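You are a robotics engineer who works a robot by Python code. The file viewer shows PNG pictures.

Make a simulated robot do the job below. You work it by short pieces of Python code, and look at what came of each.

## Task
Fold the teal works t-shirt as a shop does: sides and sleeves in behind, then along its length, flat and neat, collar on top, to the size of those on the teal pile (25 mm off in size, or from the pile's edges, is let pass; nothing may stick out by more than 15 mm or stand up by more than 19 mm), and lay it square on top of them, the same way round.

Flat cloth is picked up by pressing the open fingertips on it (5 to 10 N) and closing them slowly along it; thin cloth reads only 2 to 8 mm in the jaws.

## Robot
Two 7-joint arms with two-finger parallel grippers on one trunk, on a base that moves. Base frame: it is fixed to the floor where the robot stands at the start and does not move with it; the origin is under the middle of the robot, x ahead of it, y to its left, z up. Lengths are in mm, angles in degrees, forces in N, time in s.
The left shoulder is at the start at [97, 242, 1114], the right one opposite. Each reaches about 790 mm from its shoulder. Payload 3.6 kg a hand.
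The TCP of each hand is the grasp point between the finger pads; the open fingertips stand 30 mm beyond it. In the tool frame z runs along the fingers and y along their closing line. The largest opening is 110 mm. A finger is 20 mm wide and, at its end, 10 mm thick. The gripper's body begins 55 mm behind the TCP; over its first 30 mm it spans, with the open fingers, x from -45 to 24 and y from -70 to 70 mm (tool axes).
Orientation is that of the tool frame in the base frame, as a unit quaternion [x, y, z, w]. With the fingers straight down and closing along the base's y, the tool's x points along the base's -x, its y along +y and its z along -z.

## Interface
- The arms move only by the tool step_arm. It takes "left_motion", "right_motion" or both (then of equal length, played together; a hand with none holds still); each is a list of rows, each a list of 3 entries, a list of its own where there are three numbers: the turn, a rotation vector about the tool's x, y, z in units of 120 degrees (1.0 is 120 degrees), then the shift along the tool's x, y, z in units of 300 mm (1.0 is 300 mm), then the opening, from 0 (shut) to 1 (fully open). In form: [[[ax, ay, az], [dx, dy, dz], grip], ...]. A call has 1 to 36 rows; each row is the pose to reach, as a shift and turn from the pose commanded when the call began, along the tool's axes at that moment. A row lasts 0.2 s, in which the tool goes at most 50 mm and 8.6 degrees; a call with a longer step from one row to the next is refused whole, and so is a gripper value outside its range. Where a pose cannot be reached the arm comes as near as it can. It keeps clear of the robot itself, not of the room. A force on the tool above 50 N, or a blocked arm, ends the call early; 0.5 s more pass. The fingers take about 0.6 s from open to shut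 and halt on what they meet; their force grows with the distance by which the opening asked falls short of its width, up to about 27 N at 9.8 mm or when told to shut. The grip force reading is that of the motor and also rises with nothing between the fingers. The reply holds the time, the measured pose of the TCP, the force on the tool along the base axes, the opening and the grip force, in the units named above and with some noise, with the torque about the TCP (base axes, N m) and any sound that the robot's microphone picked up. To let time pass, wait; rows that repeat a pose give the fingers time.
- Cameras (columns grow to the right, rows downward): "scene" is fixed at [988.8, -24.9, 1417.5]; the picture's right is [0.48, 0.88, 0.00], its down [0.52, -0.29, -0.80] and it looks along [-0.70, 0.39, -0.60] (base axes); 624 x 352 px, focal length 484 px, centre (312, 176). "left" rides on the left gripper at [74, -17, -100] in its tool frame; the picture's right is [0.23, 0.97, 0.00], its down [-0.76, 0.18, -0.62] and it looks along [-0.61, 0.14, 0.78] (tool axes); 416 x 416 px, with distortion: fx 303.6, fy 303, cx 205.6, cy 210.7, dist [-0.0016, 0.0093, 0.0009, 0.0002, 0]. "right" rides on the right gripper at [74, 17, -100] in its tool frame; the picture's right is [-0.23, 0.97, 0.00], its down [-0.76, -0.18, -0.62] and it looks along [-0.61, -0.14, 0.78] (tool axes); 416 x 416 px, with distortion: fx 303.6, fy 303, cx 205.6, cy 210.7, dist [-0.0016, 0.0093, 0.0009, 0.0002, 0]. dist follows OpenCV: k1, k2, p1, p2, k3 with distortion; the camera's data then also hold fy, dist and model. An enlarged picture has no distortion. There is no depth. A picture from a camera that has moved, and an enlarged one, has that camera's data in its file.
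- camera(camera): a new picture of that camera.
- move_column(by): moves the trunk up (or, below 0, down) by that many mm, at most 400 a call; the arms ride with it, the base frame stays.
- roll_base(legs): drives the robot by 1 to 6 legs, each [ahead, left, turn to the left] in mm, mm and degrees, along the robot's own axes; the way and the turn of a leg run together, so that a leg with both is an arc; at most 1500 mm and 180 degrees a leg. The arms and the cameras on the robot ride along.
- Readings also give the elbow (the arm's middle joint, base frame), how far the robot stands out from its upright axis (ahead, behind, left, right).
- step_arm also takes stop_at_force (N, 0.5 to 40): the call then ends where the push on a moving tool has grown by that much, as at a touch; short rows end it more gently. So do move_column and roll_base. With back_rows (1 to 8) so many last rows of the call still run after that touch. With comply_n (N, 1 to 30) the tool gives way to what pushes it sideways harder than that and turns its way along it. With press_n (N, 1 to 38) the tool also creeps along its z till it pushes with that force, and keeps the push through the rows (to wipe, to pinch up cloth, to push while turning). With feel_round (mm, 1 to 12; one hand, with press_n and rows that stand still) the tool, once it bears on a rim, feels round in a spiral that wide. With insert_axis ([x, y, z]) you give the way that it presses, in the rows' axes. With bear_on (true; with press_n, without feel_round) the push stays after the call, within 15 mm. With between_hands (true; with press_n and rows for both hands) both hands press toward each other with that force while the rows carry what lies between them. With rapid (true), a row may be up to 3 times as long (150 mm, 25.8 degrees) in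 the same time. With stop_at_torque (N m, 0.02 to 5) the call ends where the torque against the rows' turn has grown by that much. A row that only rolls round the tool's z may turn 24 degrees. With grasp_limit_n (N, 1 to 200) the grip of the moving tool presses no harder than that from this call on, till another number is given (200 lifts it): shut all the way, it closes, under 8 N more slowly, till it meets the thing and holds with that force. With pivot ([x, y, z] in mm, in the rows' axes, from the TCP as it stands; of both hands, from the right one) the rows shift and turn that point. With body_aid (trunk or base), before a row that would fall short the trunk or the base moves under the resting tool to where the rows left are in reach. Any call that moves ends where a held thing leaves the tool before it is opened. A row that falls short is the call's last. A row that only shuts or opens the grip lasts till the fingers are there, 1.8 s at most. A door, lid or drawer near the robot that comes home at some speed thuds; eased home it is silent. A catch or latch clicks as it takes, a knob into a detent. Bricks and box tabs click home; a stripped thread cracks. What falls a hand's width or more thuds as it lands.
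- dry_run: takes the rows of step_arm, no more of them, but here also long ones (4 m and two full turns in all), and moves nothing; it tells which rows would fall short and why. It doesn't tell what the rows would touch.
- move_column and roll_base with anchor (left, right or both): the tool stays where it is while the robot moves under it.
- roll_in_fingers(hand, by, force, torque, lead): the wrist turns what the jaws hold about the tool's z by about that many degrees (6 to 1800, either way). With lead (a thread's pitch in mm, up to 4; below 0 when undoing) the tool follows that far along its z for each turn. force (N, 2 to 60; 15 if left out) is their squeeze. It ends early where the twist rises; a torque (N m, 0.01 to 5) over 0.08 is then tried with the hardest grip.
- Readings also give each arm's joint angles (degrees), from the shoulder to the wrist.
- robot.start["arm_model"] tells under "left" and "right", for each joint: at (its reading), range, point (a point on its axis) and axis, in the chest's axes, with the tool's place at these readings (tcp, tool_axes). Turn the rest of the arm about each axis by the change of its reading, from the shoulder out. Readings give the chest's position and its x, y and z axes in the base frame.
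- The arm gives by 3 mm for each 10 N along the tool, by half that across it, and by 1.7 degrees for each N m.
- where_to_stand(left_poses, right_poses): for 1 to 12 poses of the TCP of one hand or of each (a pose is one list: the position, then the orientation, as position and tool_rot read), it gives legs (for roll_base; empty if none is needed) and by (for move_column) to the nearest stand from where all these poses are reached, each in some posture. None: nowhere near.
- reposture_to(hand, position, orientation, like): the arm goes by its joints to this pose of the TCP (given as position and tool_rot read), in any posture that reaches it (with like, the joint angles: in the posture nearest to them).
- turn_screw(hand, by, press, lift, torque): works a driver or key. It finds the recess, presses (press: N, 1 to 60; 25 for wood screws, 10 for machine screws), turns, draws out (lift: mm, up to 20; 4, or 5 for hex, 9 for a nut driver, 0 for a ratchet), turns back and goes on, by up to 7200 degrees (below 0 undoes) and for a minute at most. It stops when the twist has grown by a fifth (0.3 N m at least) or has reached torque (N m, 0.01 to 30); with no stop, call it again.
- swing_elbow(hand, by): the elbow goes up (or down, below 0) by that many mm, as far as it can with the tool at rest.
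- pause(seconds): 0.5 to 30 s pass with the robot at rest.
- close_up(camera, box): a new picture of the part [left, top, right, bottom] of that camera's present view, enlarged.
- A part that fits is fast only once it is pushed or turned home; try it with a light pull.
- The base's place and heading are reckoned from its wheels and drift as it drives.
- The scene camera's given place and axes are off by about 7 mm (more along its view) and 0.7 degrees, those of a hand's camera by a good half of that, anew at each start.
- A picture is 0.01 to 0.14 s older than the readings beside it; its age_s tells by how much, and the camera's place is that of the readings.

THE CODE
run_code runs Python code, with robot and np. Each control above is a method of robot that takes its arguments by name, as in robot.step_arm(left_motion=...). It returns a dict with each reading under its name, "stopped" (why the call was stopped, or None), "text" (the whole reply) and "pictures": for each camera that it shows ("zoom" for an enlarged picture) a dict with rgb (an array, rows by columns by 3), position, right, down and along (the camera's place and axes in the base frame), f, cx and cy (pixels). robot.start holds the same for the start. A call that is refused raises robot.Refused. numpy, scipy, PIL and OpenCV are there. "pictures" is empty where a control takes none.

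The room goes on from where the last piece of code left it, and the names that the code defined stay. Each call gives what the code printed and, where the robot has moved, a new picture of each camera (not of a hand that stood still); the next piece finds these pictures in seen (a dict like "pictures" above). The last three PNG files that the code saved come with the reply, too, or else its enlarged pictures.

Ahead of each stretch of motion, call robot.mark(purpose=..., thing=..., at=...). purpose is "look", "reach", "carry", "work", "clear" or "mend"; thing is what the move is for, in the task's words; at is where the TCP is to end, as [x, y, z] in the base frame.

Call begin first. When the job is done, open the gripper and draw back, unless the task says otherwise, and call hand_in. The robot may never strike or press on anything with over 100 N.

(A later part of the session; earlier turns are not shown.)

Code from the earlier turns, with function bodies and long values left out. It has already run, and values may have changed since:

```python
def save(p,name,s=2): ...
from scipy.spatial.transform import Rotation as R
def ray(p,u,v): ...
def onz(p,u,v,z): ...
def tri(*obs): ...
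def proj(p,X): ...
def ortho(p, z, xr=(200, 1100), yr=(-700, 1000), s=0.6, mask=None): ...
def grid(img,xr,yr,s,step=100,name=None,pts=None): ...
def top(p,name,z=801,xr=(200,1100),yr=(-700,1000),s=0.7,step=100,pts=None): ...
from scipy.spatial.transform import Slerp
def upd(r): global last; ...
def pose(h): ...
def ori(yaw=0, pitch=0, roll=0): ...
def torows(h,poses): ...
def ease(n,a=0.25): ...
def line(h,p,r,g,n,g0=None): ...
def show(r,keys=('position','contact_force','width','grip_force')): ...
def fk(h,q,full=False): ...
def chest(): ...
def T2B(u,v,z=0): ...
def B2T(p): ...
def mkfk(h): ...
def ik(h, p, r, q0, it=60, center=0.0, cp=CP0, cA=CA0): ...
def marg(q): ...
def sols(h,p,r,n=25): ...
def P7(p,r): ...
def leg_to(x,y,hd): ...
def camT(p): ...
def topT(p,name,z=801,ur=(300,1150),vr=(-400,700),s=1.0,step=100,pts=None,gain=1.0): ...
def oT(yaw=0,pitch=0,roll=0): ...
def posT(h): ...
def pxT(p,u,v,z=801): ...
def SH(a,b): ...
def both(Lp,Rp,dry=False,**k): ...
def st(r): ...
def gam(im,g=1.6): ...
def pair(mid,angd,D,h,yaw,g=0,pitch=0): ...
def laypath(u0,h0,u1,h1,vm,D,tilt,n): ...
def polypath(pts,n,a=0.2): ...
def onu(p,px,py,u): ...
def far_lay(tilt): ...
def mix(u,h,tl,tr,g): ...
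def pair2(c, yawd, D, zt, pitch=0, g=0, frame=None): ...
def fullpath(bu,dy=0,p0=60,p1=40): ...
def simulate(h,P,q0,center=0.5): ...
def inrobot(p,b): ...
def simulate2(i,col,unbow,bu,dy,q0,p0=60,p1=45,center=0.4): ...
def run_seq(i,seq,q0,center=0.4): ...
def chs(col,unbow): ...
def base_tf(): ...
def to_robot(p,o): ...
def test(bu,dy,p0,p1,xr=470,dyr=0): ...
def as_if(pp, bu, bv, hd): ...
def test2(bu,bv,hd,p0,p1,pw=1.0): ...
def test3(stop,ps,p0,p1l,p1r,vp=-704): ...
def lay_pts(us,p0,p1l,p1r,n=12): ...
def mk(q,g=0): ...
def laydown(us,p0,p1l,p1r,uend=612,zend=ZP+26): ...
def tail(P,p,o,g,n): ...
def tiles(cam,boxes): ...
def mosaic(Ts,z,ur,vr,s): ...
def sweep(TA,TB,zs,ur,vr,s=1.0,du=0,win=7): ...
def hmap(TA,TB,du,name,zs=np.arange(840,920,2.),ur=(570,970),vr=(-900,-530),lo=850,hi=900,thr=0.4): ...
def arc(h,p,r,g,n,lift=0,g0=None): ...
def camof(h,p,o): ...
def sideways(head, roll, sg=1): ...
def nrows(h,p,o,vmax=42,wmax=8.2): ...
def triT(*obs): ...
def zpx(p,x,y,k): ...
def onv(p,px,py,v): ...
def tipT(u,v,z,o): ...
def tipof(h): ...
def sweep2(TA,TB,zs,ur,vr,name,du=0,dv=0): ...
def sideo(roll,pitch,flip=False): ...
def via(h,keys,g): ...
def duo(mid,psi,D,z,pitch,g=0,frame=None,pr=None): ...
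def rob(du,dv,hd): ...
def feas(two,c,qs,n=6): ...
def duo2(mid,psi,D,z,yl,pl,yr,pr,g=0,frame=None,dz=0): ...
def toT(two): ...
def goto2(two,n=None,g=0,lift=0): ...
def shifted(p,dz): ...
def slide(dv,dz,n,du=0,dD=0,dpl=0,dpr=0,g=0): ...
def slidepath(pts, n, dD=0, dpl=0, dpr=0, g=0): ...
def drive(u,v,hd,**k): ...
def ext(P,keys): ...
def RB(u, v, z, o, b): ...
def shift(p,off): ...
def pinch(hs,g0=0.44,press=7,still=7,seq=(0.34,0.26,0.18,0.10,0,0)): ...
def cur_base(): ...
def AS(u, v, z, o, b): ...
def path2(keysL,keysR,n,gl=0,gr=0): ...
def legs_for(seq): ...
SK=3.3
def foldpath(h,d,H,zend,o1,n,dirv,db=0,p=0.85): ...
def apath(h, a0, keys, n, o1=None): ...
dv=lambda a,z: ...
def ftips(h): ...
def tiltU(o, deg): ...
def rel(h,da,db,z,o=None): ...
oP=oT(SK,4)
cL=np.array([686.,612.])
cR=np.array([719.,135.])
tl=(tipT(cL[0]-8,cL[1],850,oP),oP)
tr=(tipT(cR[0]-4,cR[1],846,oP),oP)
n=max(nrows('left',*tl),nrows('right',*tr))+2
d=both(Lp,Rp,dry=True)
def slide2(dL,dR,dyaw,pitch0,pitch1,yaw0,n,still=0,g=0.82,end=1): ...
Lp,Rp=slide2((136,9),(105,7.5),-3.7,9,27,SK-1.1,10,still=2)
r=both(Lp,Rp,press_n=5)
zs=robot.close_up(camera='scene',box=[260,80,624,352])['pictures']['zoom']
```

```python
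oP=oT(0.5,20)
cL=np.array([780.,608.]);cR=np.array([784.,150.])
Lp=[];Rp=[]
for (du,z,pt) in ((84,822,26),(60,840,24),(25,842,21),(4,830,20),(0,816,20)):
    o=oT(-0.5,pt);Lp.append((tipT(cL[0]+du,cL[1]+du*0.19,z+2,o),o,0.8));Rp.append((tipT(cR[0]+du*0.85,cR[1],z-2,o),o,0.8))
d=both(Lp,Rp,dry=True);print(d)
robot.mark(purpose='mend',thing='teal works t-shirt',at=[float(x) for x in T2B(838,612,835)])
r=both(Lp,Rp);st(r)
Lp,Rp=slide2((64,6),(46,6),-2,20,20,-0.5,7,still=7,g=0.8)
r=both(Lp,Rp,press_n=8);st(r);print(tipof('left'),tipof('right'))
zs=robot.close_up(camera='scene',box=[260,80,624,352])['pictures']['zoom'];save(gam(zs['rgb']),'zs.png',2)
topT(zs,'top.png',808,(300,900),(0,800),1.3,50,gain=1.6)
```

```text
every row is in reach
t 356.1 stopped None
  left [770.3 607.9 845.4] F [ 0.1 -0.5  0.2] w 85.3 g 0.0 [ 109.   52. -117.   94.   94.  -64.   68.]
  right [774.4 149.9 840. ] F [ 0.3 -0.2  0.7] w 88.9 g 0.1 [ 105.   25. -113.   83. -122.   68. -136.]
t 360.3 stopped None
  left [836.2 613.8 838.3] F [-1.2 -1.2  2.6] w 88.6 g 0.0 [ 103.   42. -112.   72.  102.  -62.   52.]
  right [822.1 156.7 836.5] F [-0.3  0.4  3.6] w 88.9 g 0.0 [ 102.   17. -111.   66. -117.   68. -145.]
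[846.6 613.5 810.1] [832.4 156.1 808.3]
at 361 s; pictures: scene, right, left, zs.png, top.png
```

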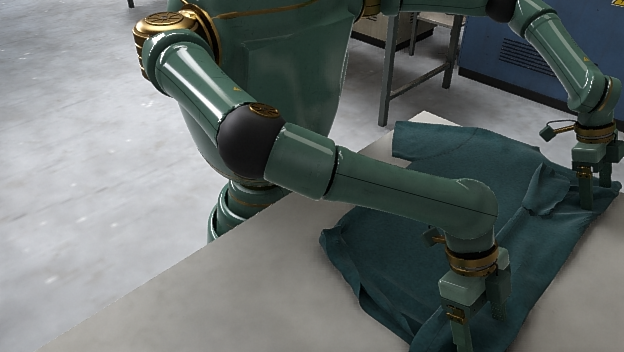

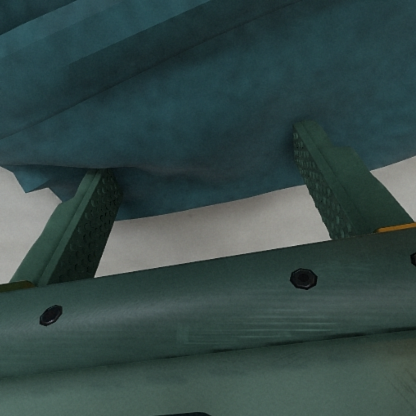

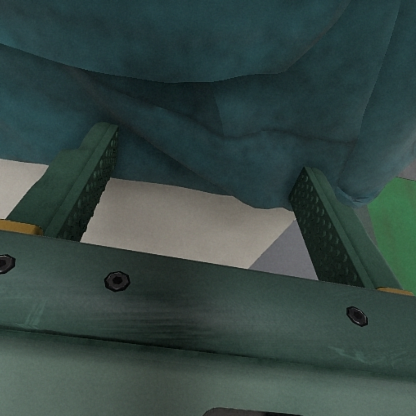

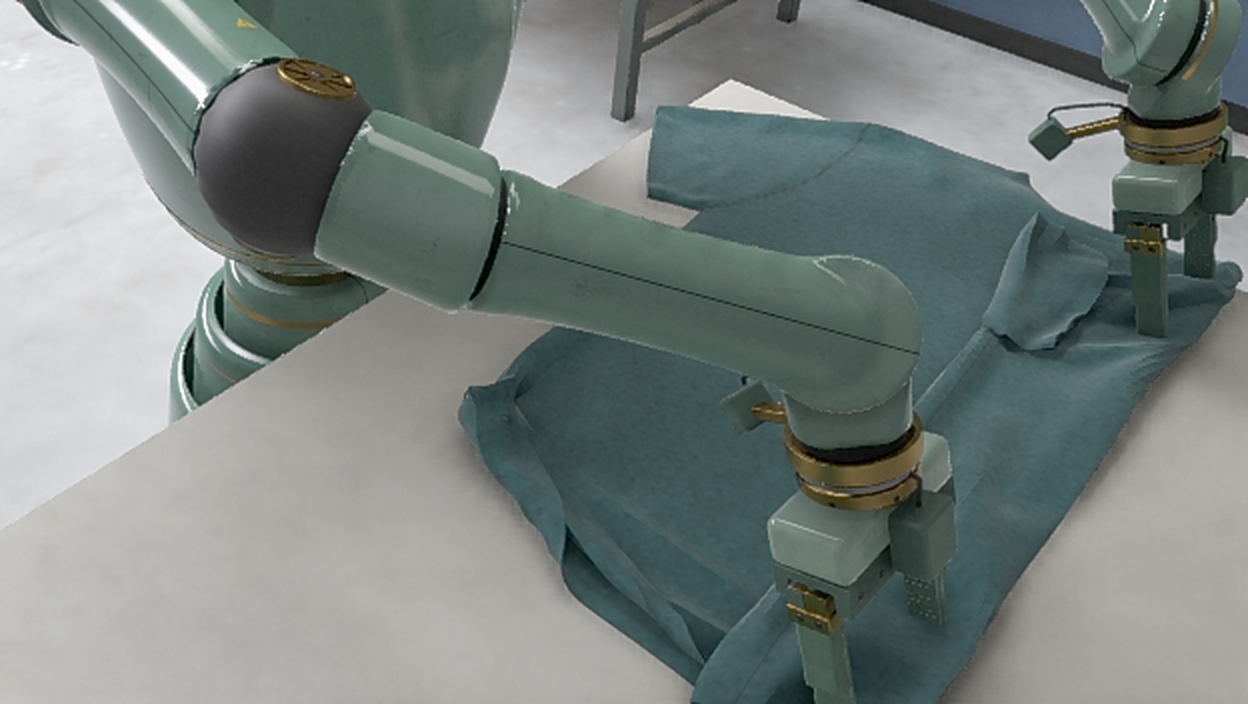

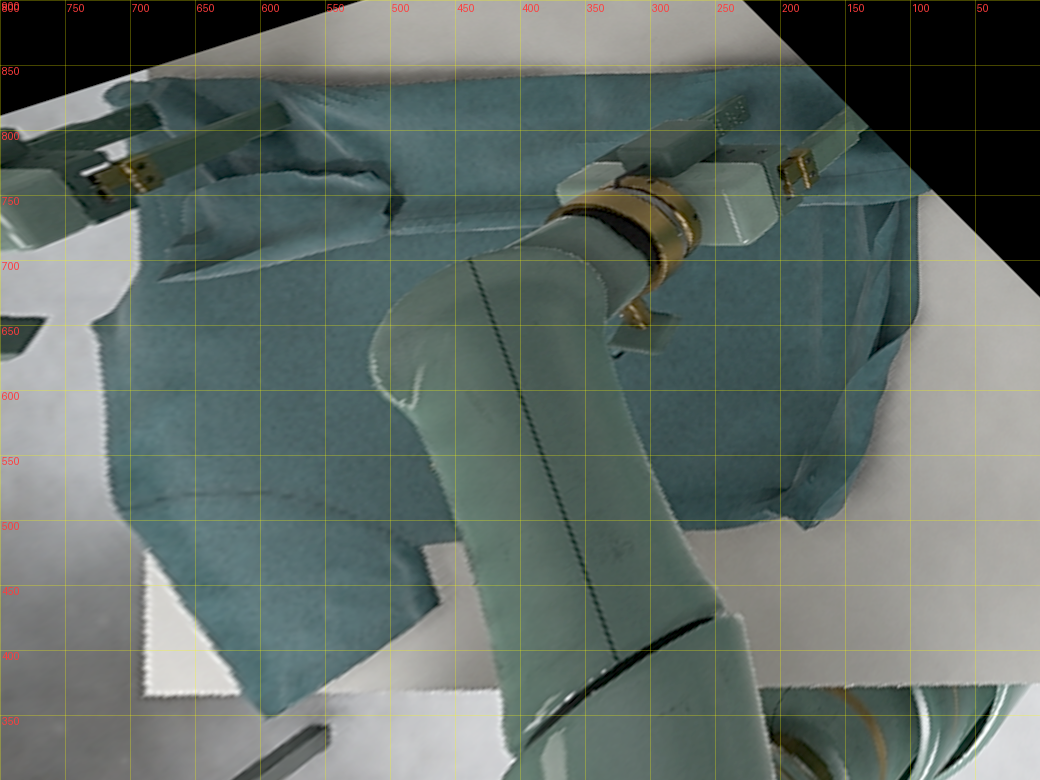

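```python
SK=-0.5;ea=np.array([np.cos(np.radians(SK)),np.sin(np.radians(SK))]);eb=np.array([-ea[1],ea[0]])
bN=(45,325,-3.2)
tl=AS(435,575,935,oT(-65,0),bN);tr=AS(520,150,945,oT(-90,0),bN)
n=max(nrows('left',*tl),nrows('right',*tr))+2
Lp=[rel('left',0,0,830)+(0.8,)];Rp=[rel('right',0,0,828)+(0.8,)]
def seg(P,tgt,g1,n,lift=0):
    p0,o0,g0=P[-1];sl=Slerp([0,1],R.concatenate([o0,tgt[1]]))
    for x in np.clip(ease(n),0,1):
        p_=p0+(tgt[0]-p0)*x;p_=p_+np.array([0,0,lift*np.sin(np.pi*x**0.7)]);P.append((p_,sl(x),g0+(g1-g0)*x))
    return P
seg(Lp,tl,0.42,n,35);seg(Rp,tr,0.42,n,35)
d=both(Lp,Rp,dry=True);print(n,d)
if d.startswith('every'):
    robot.mark(purpose='reach',thing='near sleeve and hem corner of the teal works t-shirt',at=[float(x) for x in T2B(435,575,935)])
    r=both(Lp,Rp);st(r)
    PLa=robot.camera(camera='left')['pictures']['left'];PRa=robot.camera(camera='right')['pictures']['right']
    drive(*bN)
    PL=robot.camera(camera='left')['pictures']['left'];PR=robot.camera(camera='right')['pictures']['right']
    save(np.vstack([np.hstack([gam(PLa['rgb']),gam(PRa['rgb'])]),np.hstack([gam(PL['rgb']),gam(PR['rgb'])])]),'h.png',1.7)
    zs=robot.close_up(camera='scene',box=[260,80,624,352])['pictures']['zoom'];save(gam(zs['rgb']),'zs.png',2)
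    topT(zs,'top.png',808,(300,900),(0,800),1.3,50,gain=1.6)
```

```text
17 every row is in reach
t 366.9 stopped None
  left [544.6 573.7 933.9] F [-0.1 -0.3 -0.1] w 46.8 g 0.0 [ 127.   69. -115.  136.  125.  -99.   34.]
  right [628.8 145.8 943.2] F [0.3 0.  0. ] w 47.5 g 0.0 [ 115.   37. -101.  109. -113.  100.  -53.]
t 368.4 stopped None
  left [433.2 577.  934.4] F [-0.3 -0.4  0.2] w 46.8 g 0.1 [ 127.   68. -115.  136.  125.  -99.   34.]
  right [516.9 149.9 944.3] F [0. 0. 0.] w 47.5 g 0.1 [ 115.   37. -101.  109. -113.  100.  -54.]
 base [ 44. 326.   0.] -3.3 [433.3 576.9 904.4] [517.  150.  914.3]
at 368 s; pictures: scene, right, left, h.png, zs.png, top.png
```

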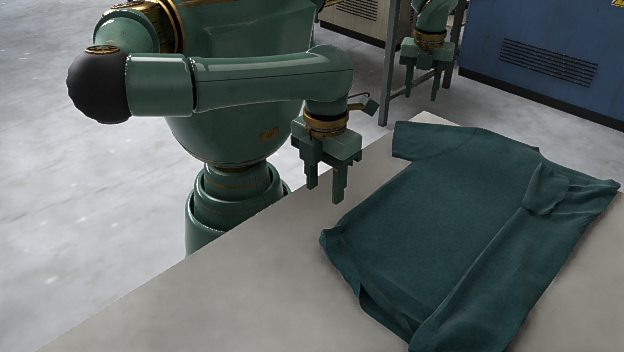

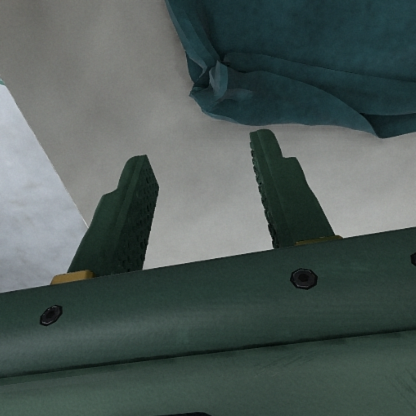

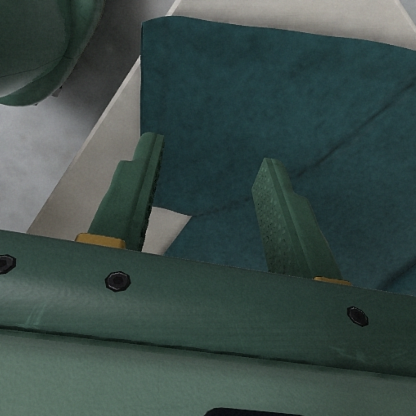

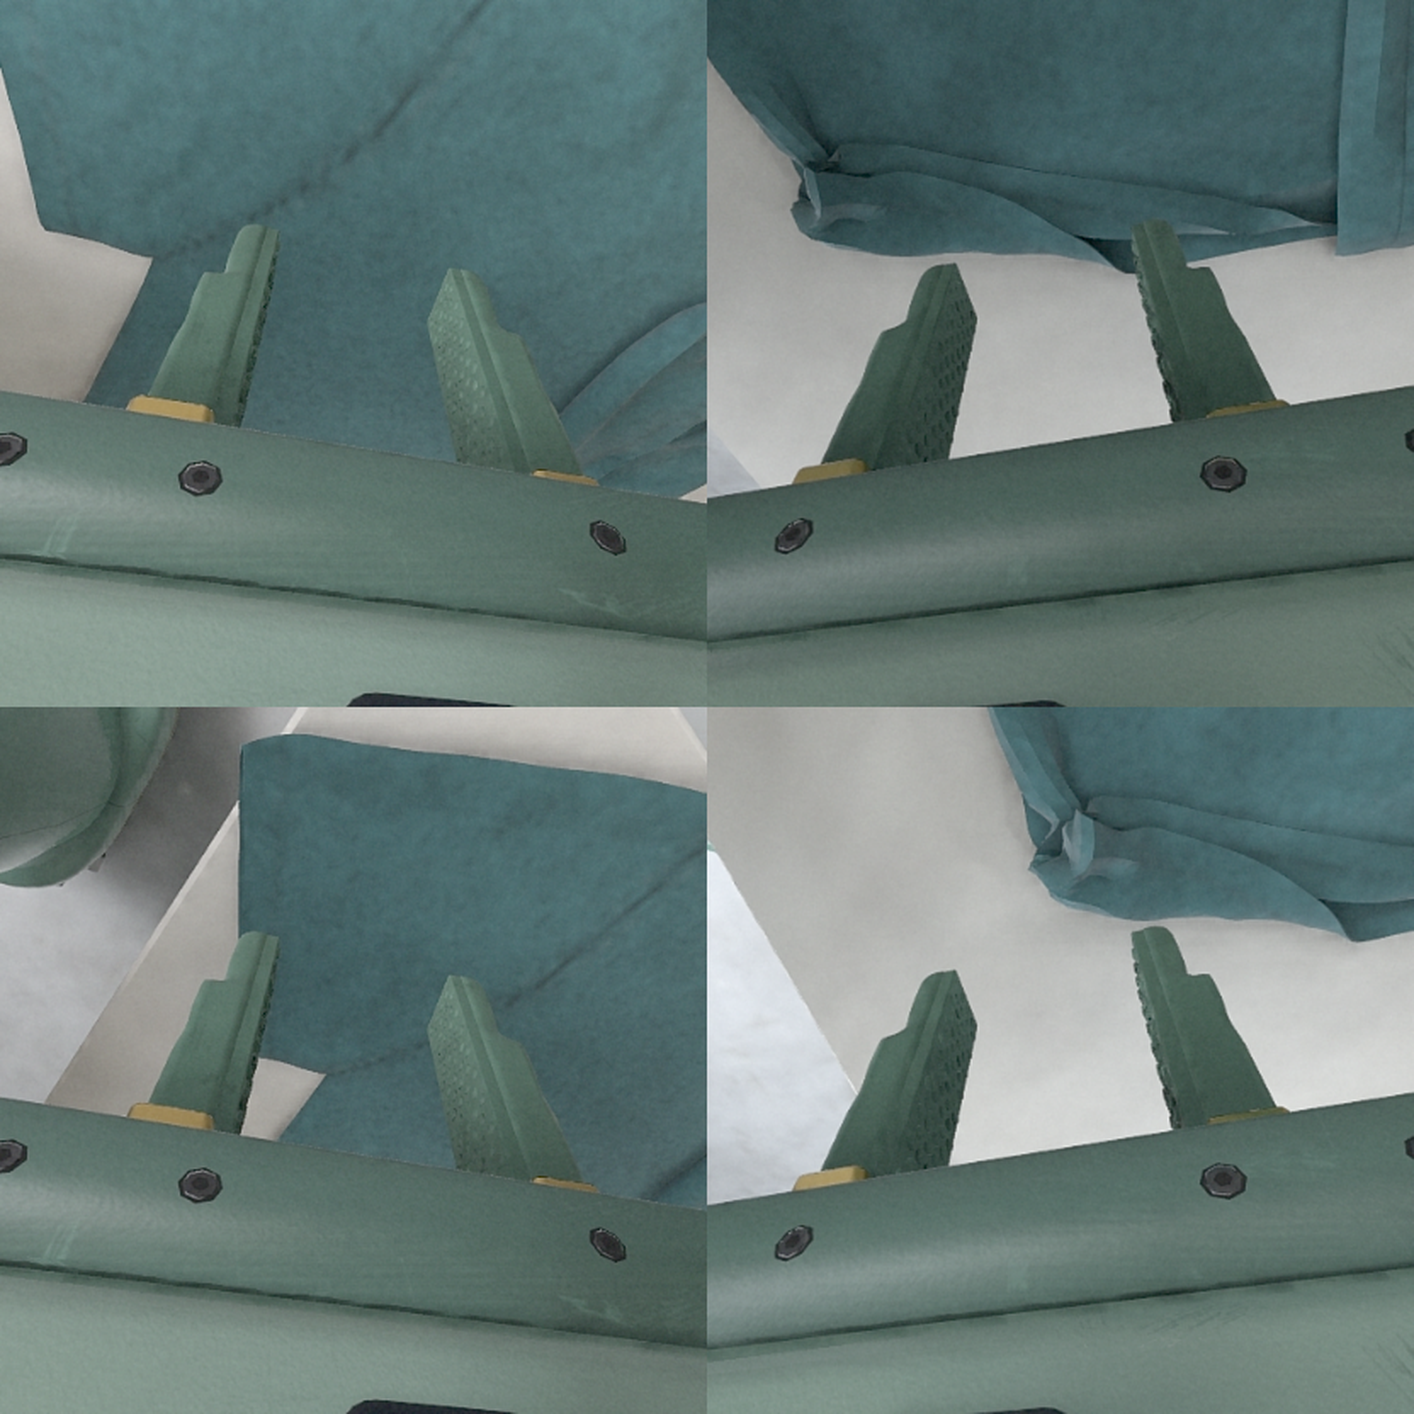

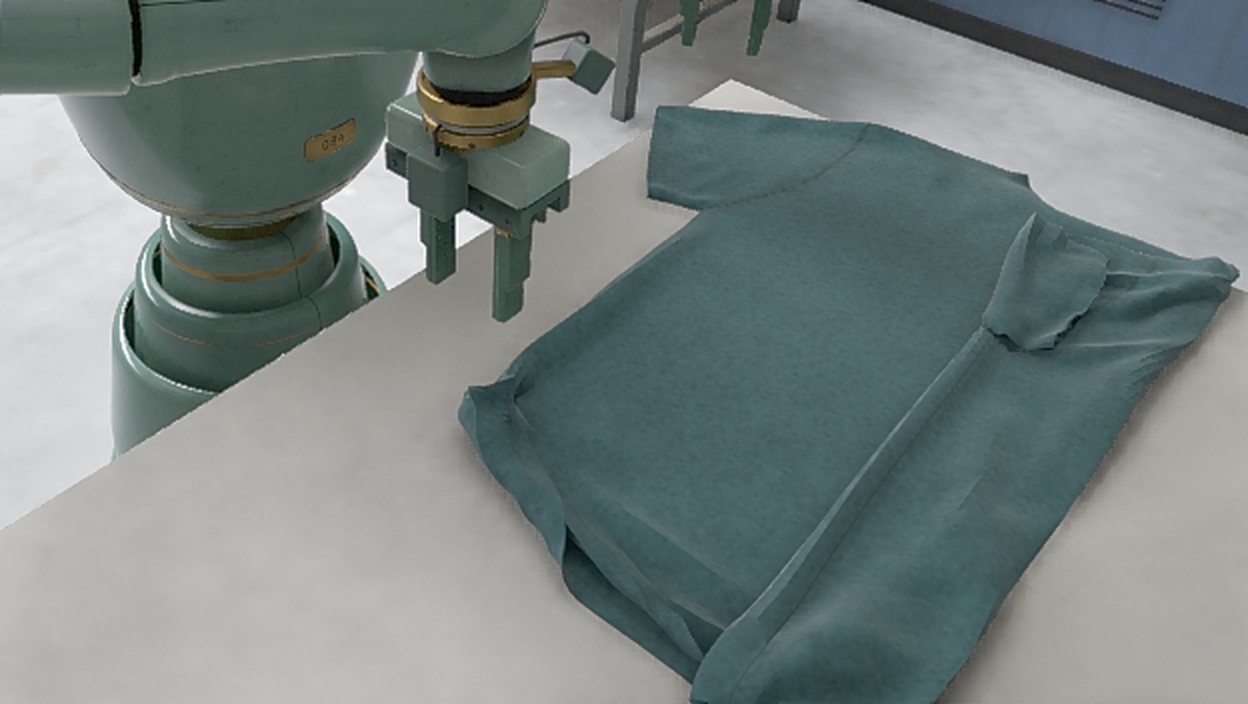

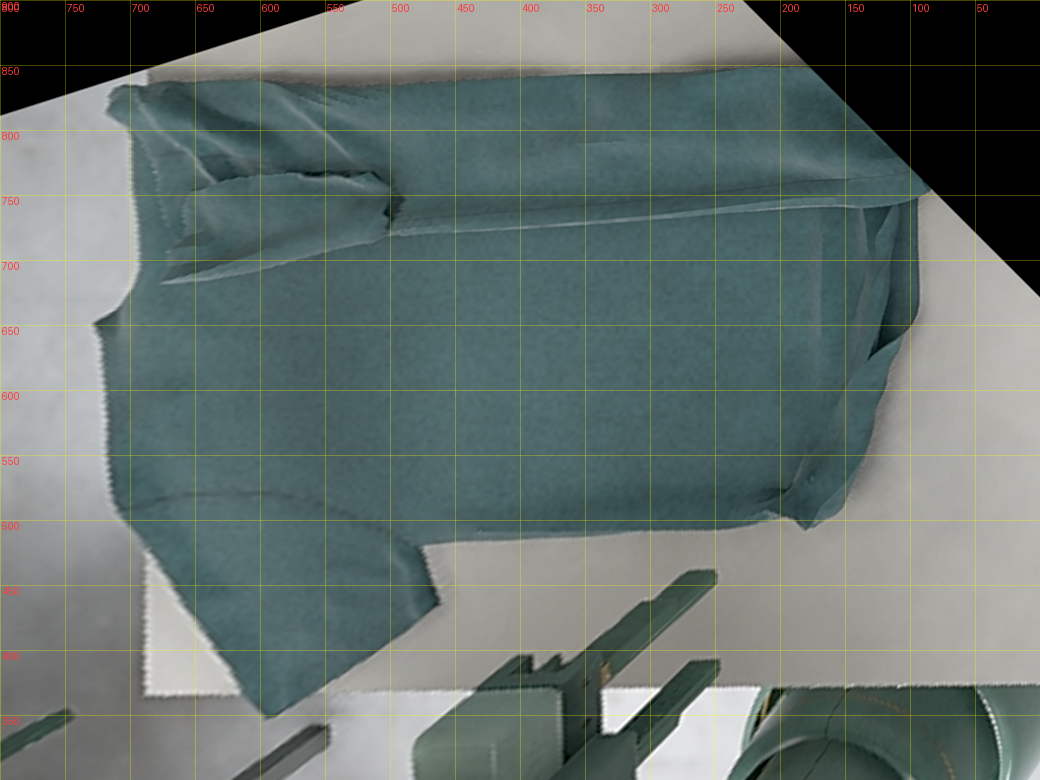

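```python
ZR=robot.close_up(camera='right',box=[165,20,275,130])['pictures']['zoom'];save(gam(ZR['rgb']),'zr.png',2)
z1=robot.close_up(camera='scene',box=[305,205,409,310])['pictures']['zoom'];save(gam(z1['rgb']),'z1.png',2)
z3=robot.close_up(camera='scene',box=[305,210,375,260])['pictures']['zoom'];save(gam(z3['rgb']),'z3.png',2)
```

```text
at 368 s; pictures: zr.png, z1.png, z3.png
```

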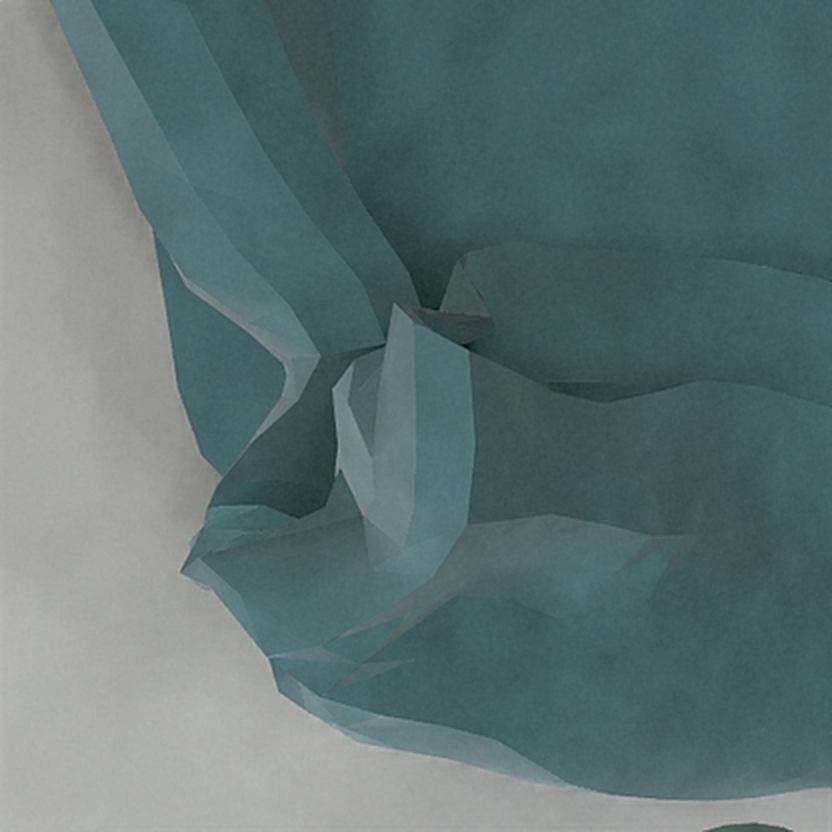

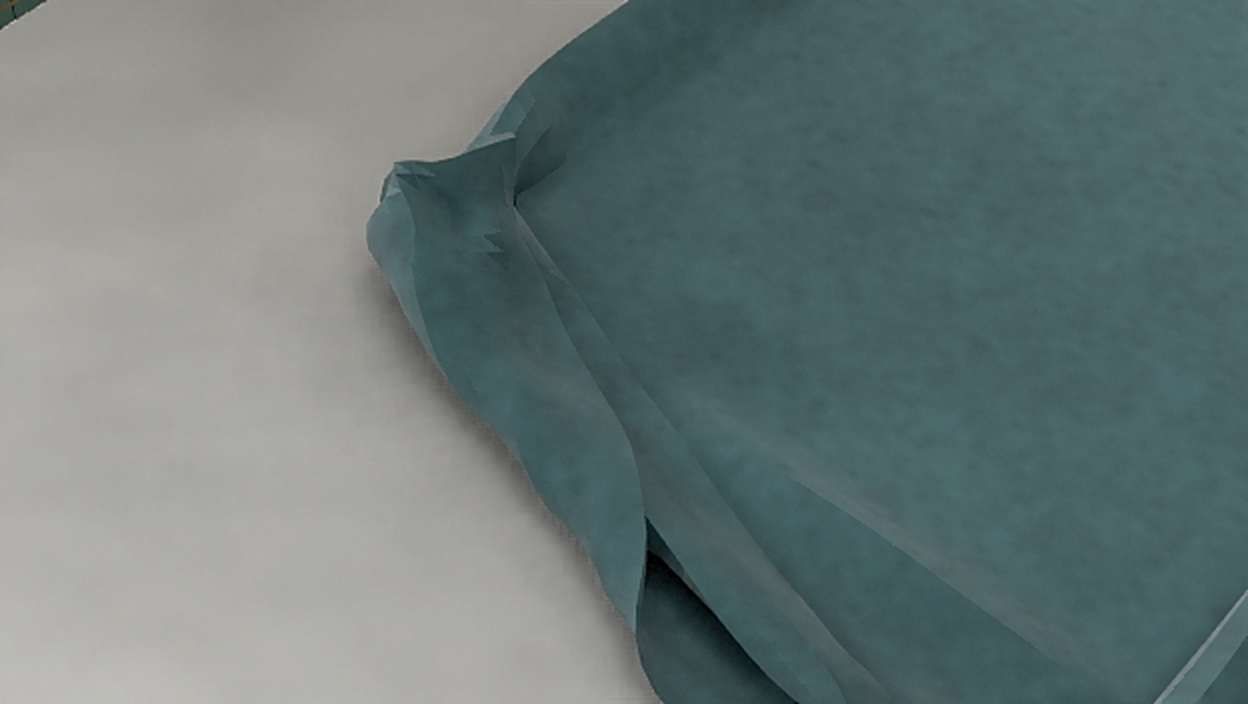

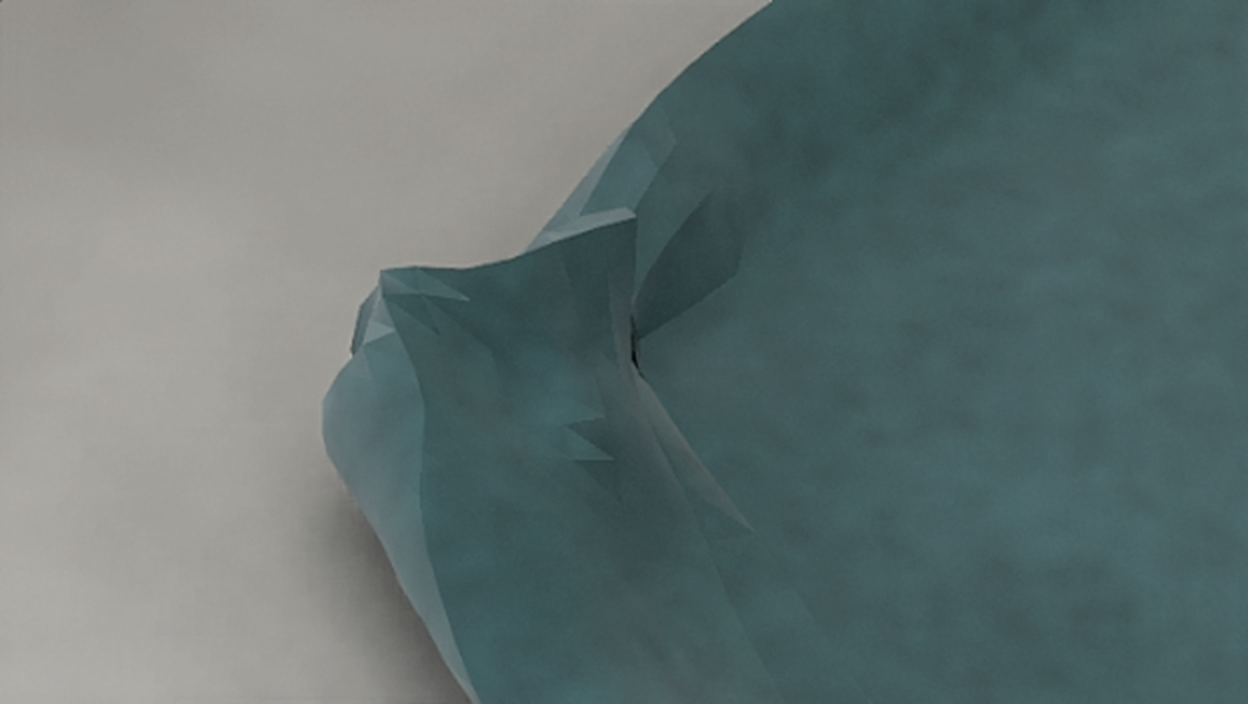

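```python
fr=ftips('right');fl=ftips('left');print(fr,fl)
fr=sorted(fr,key=lambda q:q[0]);fl=sorted(fl,key=lambda q:q[0])
oRr=[fr[0]-np.array(pxT(zs,441/2,277/2,fr[0][2])),fr[1]-np.array(pxT(zs,508/2,315/2,fr[1][2]))]
oLl=[fl[0]-np.array(pxT(zs,689/2,44/2,fl[0][2])),fl[1]-np.array(pxT(zs,754/2,52/2,fl[1][2]))]
print(oRr,oLl);offR=np.mean(oRr,0)
s3=shift(z3,offR)
for nm,a,b in [('tip',(632,210),(397,304)),('kink',(383,270),(183,571)),('zig',(590,440),(680,538))]:
    print(nm,triT((s3,a[0]/2,a[1]/2),(ZR,b[0]/2,b[1]/2)))
print('tip by two hand views',triT((PRa,(806-707)/1.7,166/1.7),(ZR,397/2,304/2)))
print('cuff tip',pxT(PL,142,23,806),'cuff',pxT(PL,140,130,806),'top edge',pxT(PL,416,50,806),'armpit',pxT(PL,192,216,805),pxT(PLa,152/1.7,257/1.7,805),'cuff low',pxT(PLa,43/1.7,229/1.7,805))
print('table edge',pxT(PL,141,56,801),pxT(PL,28,234,801),pxT(PR,0,83,801),pxT(PR,88,228,801))
for nm,p_ in [('cuff tip',(657,107)),('armpit',(699,212)),('cuff low',(647,197))]: print('scene',nm,pxT(zs,p_[0]/2,p_[1]/2,805))
print('flap edge',pxT(PRa,(1340-707)/1.7,130/1.7,812),'seam',pxT(PRa,0,58/1.7,806), 'scene',pxT(zs,765/2,590/2,812),pxT(zs,530/2,345/2,806))
```

```text
[array([545.7, 149.9, 914.4]), array([488.2, 150.1, 914.2])] [array([459.1, 588.8, 904.4]), array([407.5, 565. , 904.4])]
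[array([ 2.2, -9.2,  0. ]), array([  2.3, -11.5,   0. ])] [array([12. ,  6.6,  0. ]), array([14.7,  2.7,  0. ])]
tip (array([531.1, 177.6, 837. ]), [0.5, 0.5])
kink (array([506.9, 157.3, 824.4]), [0.0, 0.0])
zig (array([551.2, 150.1, 829.4]), [1.7, 1.7])
tip by two hand views (array([531.4, 175.6, 828.9]), [0.6, 0.6])
cuff tip [370.4 588.7 806. ] cuff [406.2 524.3 806. ] top edge [524.6 688.2 806. ] armpit [492. 477. 805.] [493.7 478.8 805. ] cuff low [446.8 461.1 805. ]
table edge [379.5 570.1 801. ] [372.4 349.2 801. ] [365.8 192.8 801. ] [361.9  40.7 801. ]
scene cuff tip [345.4 595.2 805. ]
scene armpit [478.6 477.9 805. ]
scene cuff low [433.3 464.8 805. ]
flap edge [750.5 132.4 812. ] seam [503.3 217.7 806. ] scene [742.4 174.4 812. ] [492.4 246.2 806. ]
at 368 s; pictures: none, as the robot has not moved
```

```python
def lean(o,dirdeg,deg):  # lean the fingers toward table direction dirdeg
    d=np.radians(dirdeg);ax=T2B(-np.sin(d),np.cos(d),0);return R.from_rotvec(-np.radians(deg)*ax)*o
oS=lean(oT(-59,0),31,3);oN=oT(-90,15)
pS=tipT(412,555,813,oS);pN=tipT(529,172,821,oN)
Lp=line('left',pS,oS,0.39,7,0.42);Rp=line('right',pN+np.array([0,0,22]),oN,0.27,5,0.42)
Rp+=[(pN+np.array([0,0,9]),oN,0.27),(pN,oN,0.27)]
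for g in (0.16,0.06,0,0): Lp.append((pS,oS,0.39));Rp.append((pN,oN,g))
d=both(Lp,Rp,dry=True);print(d)
if d.startswith('every'):
    robot.mark(purpose='reach',thing='near sleeve and hem corner of the teal works t-shirt',at=[float(x) for x in pS])
    r=both(Lp,Rp);st(r)
    pinch(['left'],g0=0.39,press=6,still=7,seq=(0.31,0.23,0.16,0.08,0,0));print(tipof('left'))
    z1=robot.close_up(camera='scene',box=[295,100,455,270])['pictures']['zoom'];save(gam(z1['rgb']),'z1.png',2)
```

```text
every row is in reach
t 376.5 stopped None
  left [411.  554.2 842.3] F [ 0.1 -0.2  0.1] w 43.9 g 0.2 [ 111.   62. -120.  140.   98.  -89.   50.]
  right [529.4 179.4 849. ] F [ 0.   0.1 -0.3] w 2.9 g 24.5 [ 108.   20. -112.   98. -123.  101.  -47.]
t 385.2 stopped None
  left [411.9 554.3 833.5] F [ 1.1 -0.4  3.8] w 3.2 g 27.5 [ 109.   63. -120.  139.   96.  -87.   49.]
  right [529.3 179.4 848.9] F [-0.  -0.1 -0.1] w 2.9 g 24.1 [ 108.   20. -112.   98. -123.  101.  -47.]
[413.3 555.1 803.5]
at 385 s; pictures: scene, right, left, z1.png
```

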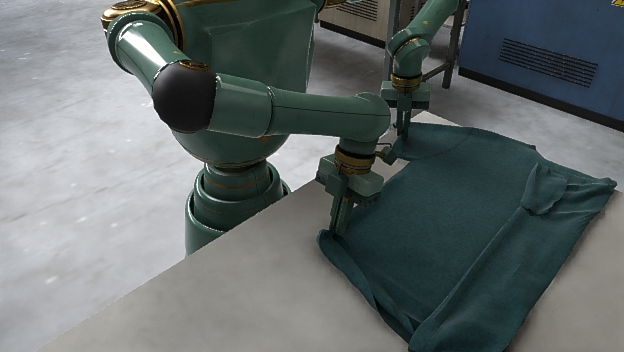

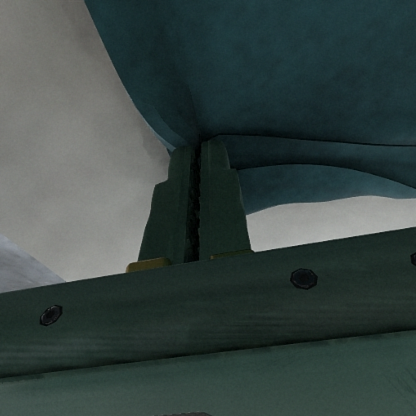

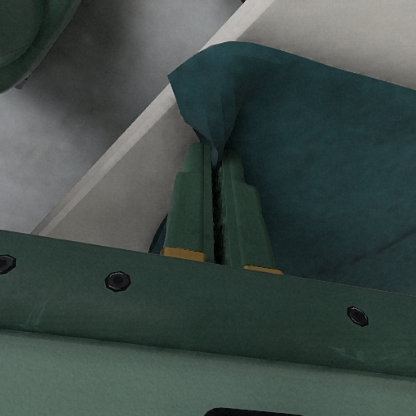

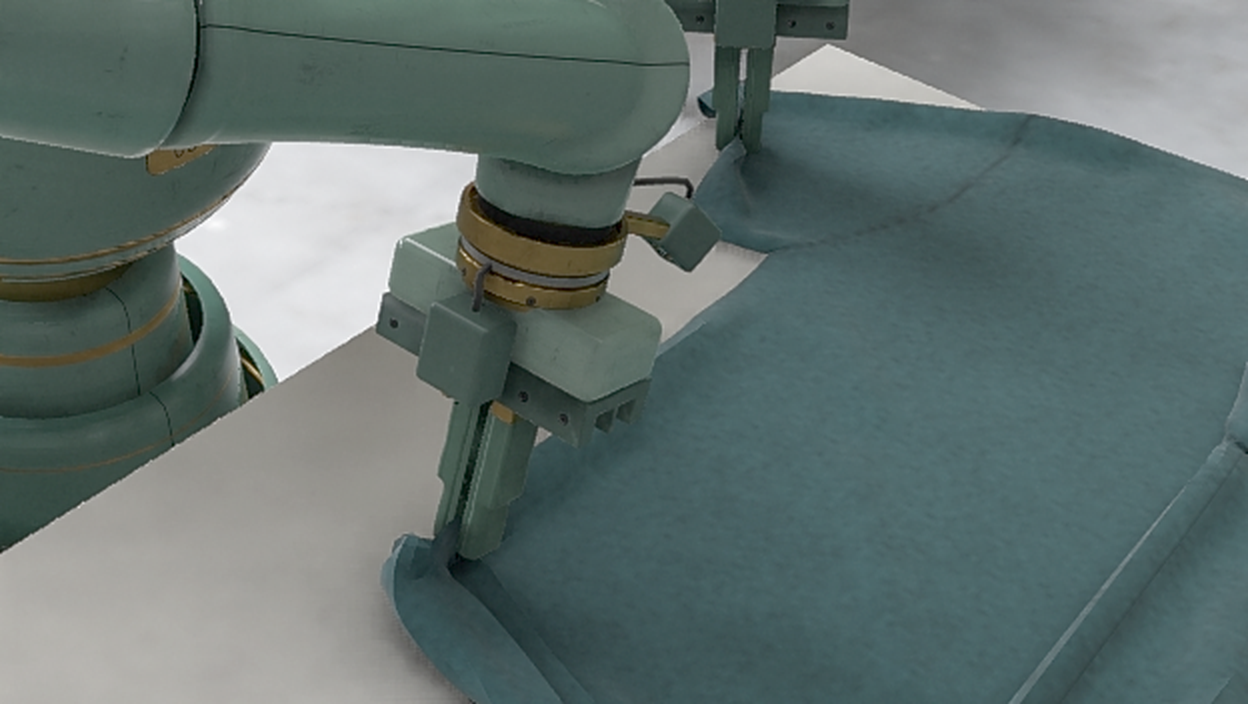

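```python
def kpath(h,keys,n,g=0):
    # keys: (u,v,z,o) of the fingertips
    p0,o0=pose(h);t0=np.array(B2T(p0+o0.apply([0,0,30])))
    from scipy.interpolate import PchipInterpolator
    pts=np.array([t0]+[k[:3] for k in keys],float);ts=np.linspace(0,1,len(pts));s=np.clip(ease(n),0,1)
    pp=PchipInterpolator(ts,pts)(s);oo=Slerp(ts,R.concatenate([o0]+[k[3] for k in keys]))(s)
    return [(tipT(*pp[i],oo[i]),oo[i],g) for i in range(n)]
Rp=kpath('right',[(522,156,846,oT(-90,4)),(514,122,848,oT(-90,-10)),(510,92,830,oT(-90,-22))],9)
d=both(None,Rp,dry=True);print(d)
if d.startswith('every'):
    robot.mark(purpose='mend',thing='near hem corner of the teal works t-shirt',at=[float(x) for x in Rp[-1][0]])
    r=both(None,Rp);st(r)
    zs=robot.close_up(camera='scene',box=[260,80,624,352])['pictures']['zoom'];save(gam(zs['rgb']),'zs.png',2)
    topT(zs,'top.png',808,(300,900),(0,800),1.3,50,gain=1.6)
```

```text
every row is in reach
t 388.0 stopped None
  left [411.6 554.2 833.4] F [ 0.9 -0.7  4.5] w 3.2 g 26.8 [ 109.   63. -120.  139.   96.  -87.   49.]
  right [510.2  80.3 858.1] F [ 0.5  1.  -0.4] w 2.9 g 24.4 [  96.   58.  -97.  109. -103.   75.  -67.]
at 388 s; pictures: scene, right, zs.png, top.png
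```

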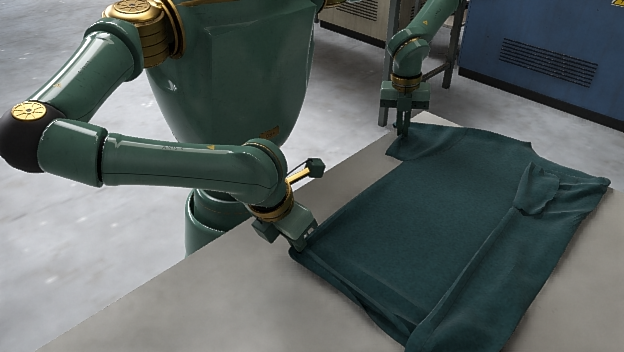

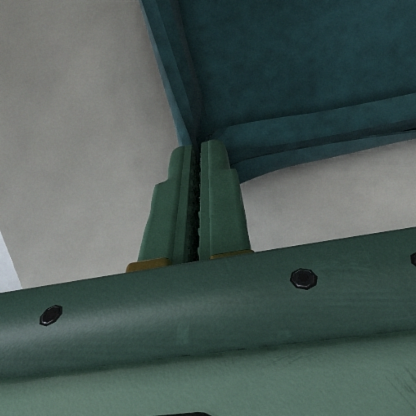

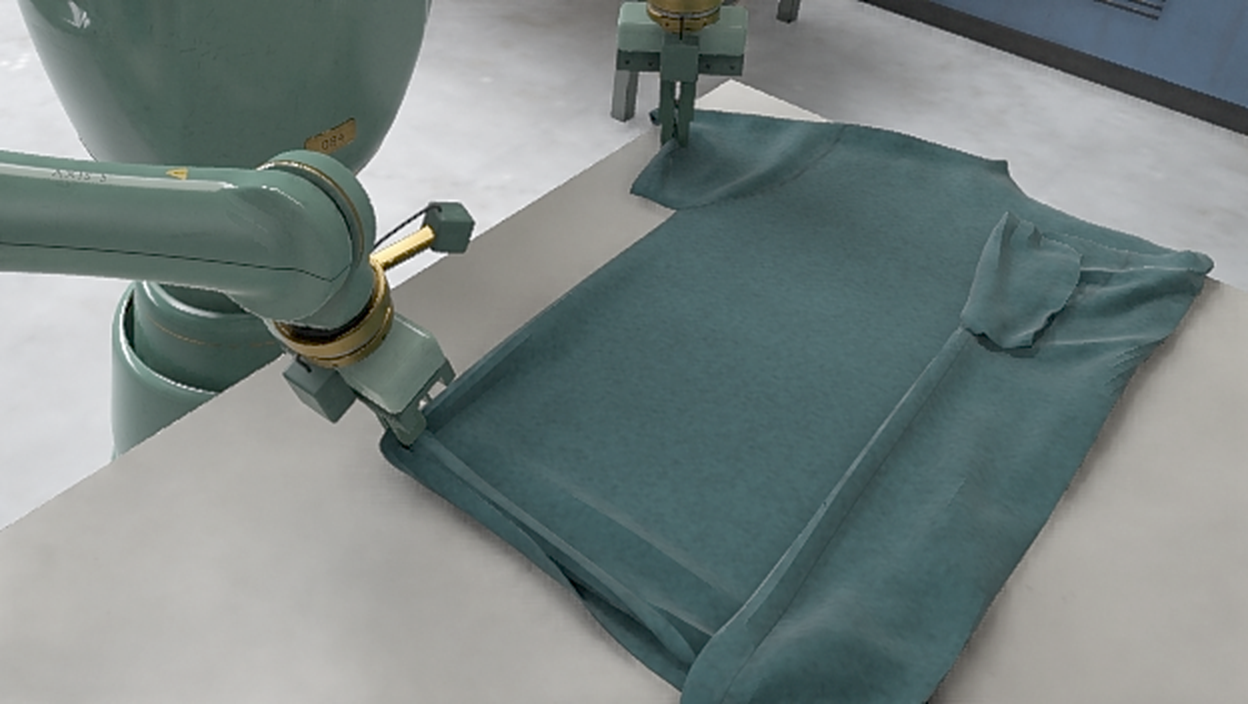

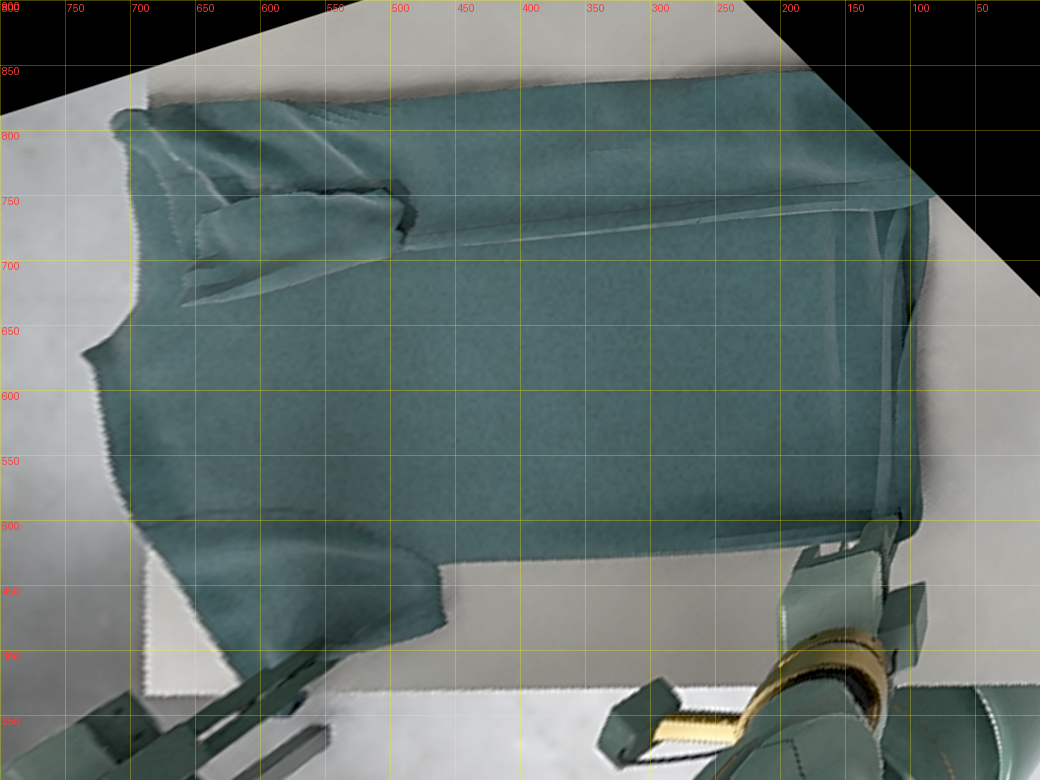

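```python
Lp=kpath('left',[(445,556,850,oT(-66,0)),(505,560,894,oT(-82,0))],6)
Rp=kpath('right',[(510,93,836,oT(-90,-20)),(514,94,843,oT(-90,-17))],6)
d=both(Lp,Rp,dry=True);print(d)
if d.startswith('every'):
    robot.mark(purpose='work',thing='near side and sleeve of the teal works t-shirt',at=[float(x) for x in T2B(715,570,872)])
    r=both(Lp,Rp);st(r)
    b=cur_base();drive(b[0]+108,b[1]+4,b[2])
    Lp=kpath('left',[(660,567,882,lean(oT(-100,0),180,7)),(700,570,850,lean(oT(-116,0),180,14))],7)
    Rp=kpath('right',[(635,99,836,lean(oT(-89,-17),180,7)),(645,99,827,lean(oT(-88,-17),180,14))],7)
    d=both(Lp,Rp,dry=True);print(d)
    if d.startswith('every'):
        r=both(Lp,Rp);st(r)
    zs=robot.close_up(camera='scene',box=[260,80,624,352])['pictures']['zoom'];save(gam(zs['rgb']),'zs.png',2)
    topT(zs,'top.png',808,(300,900),(0,800),1.3,50,gain=1.6)
```

```text
every row is in reach
t 392.4 stopped None
  left [505.7 559.5 922.7] F [-0.  -0.8 -0.2] w 3.2 g 26.7 [ 119.   58. -110.  120.  124.  -97.   11.]
  right [514.4  85.7 871.6] F [ 0.4  0.5 -0.1] w 2.9 g 24.1 [ 100.   56.  -98.  110. -106.   80.  -65.]
t 394.6 stopped None
  left [612.9 563.6 922.6] F [-0.2 -0.6 -0.2] w 3.2 g 27.2 [ 119.   58. -110.  120.  124.  -97.   11.]
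  right [621.9  89.7 872.1] F [0.3 0.2 0.1] w 2.9 g 24.2 [ 100.   56.  -98.  110. -106.   80.  -65.]
 base [151. 331.   0.] -3.1 [612.9 563.8 892.6] [621.8  98.7 843.5]
every row is in reach
t 396.5 stopped None
  left [707.5 569.7 879.2] F [-0.3 -0.7 -0.1] w 3.2 g 27.6 [ 105.   42. -103.   82.  138. -108.  -40.]
  right [652.9  90.4 854.9] F [0.1 0.5 0. ] w 2.9 g 24.0 [  99.   44. -100.   88.  -97.   93.  -81.]
at 397 s; pictures: scene, right, left, zs.png, top.png
```

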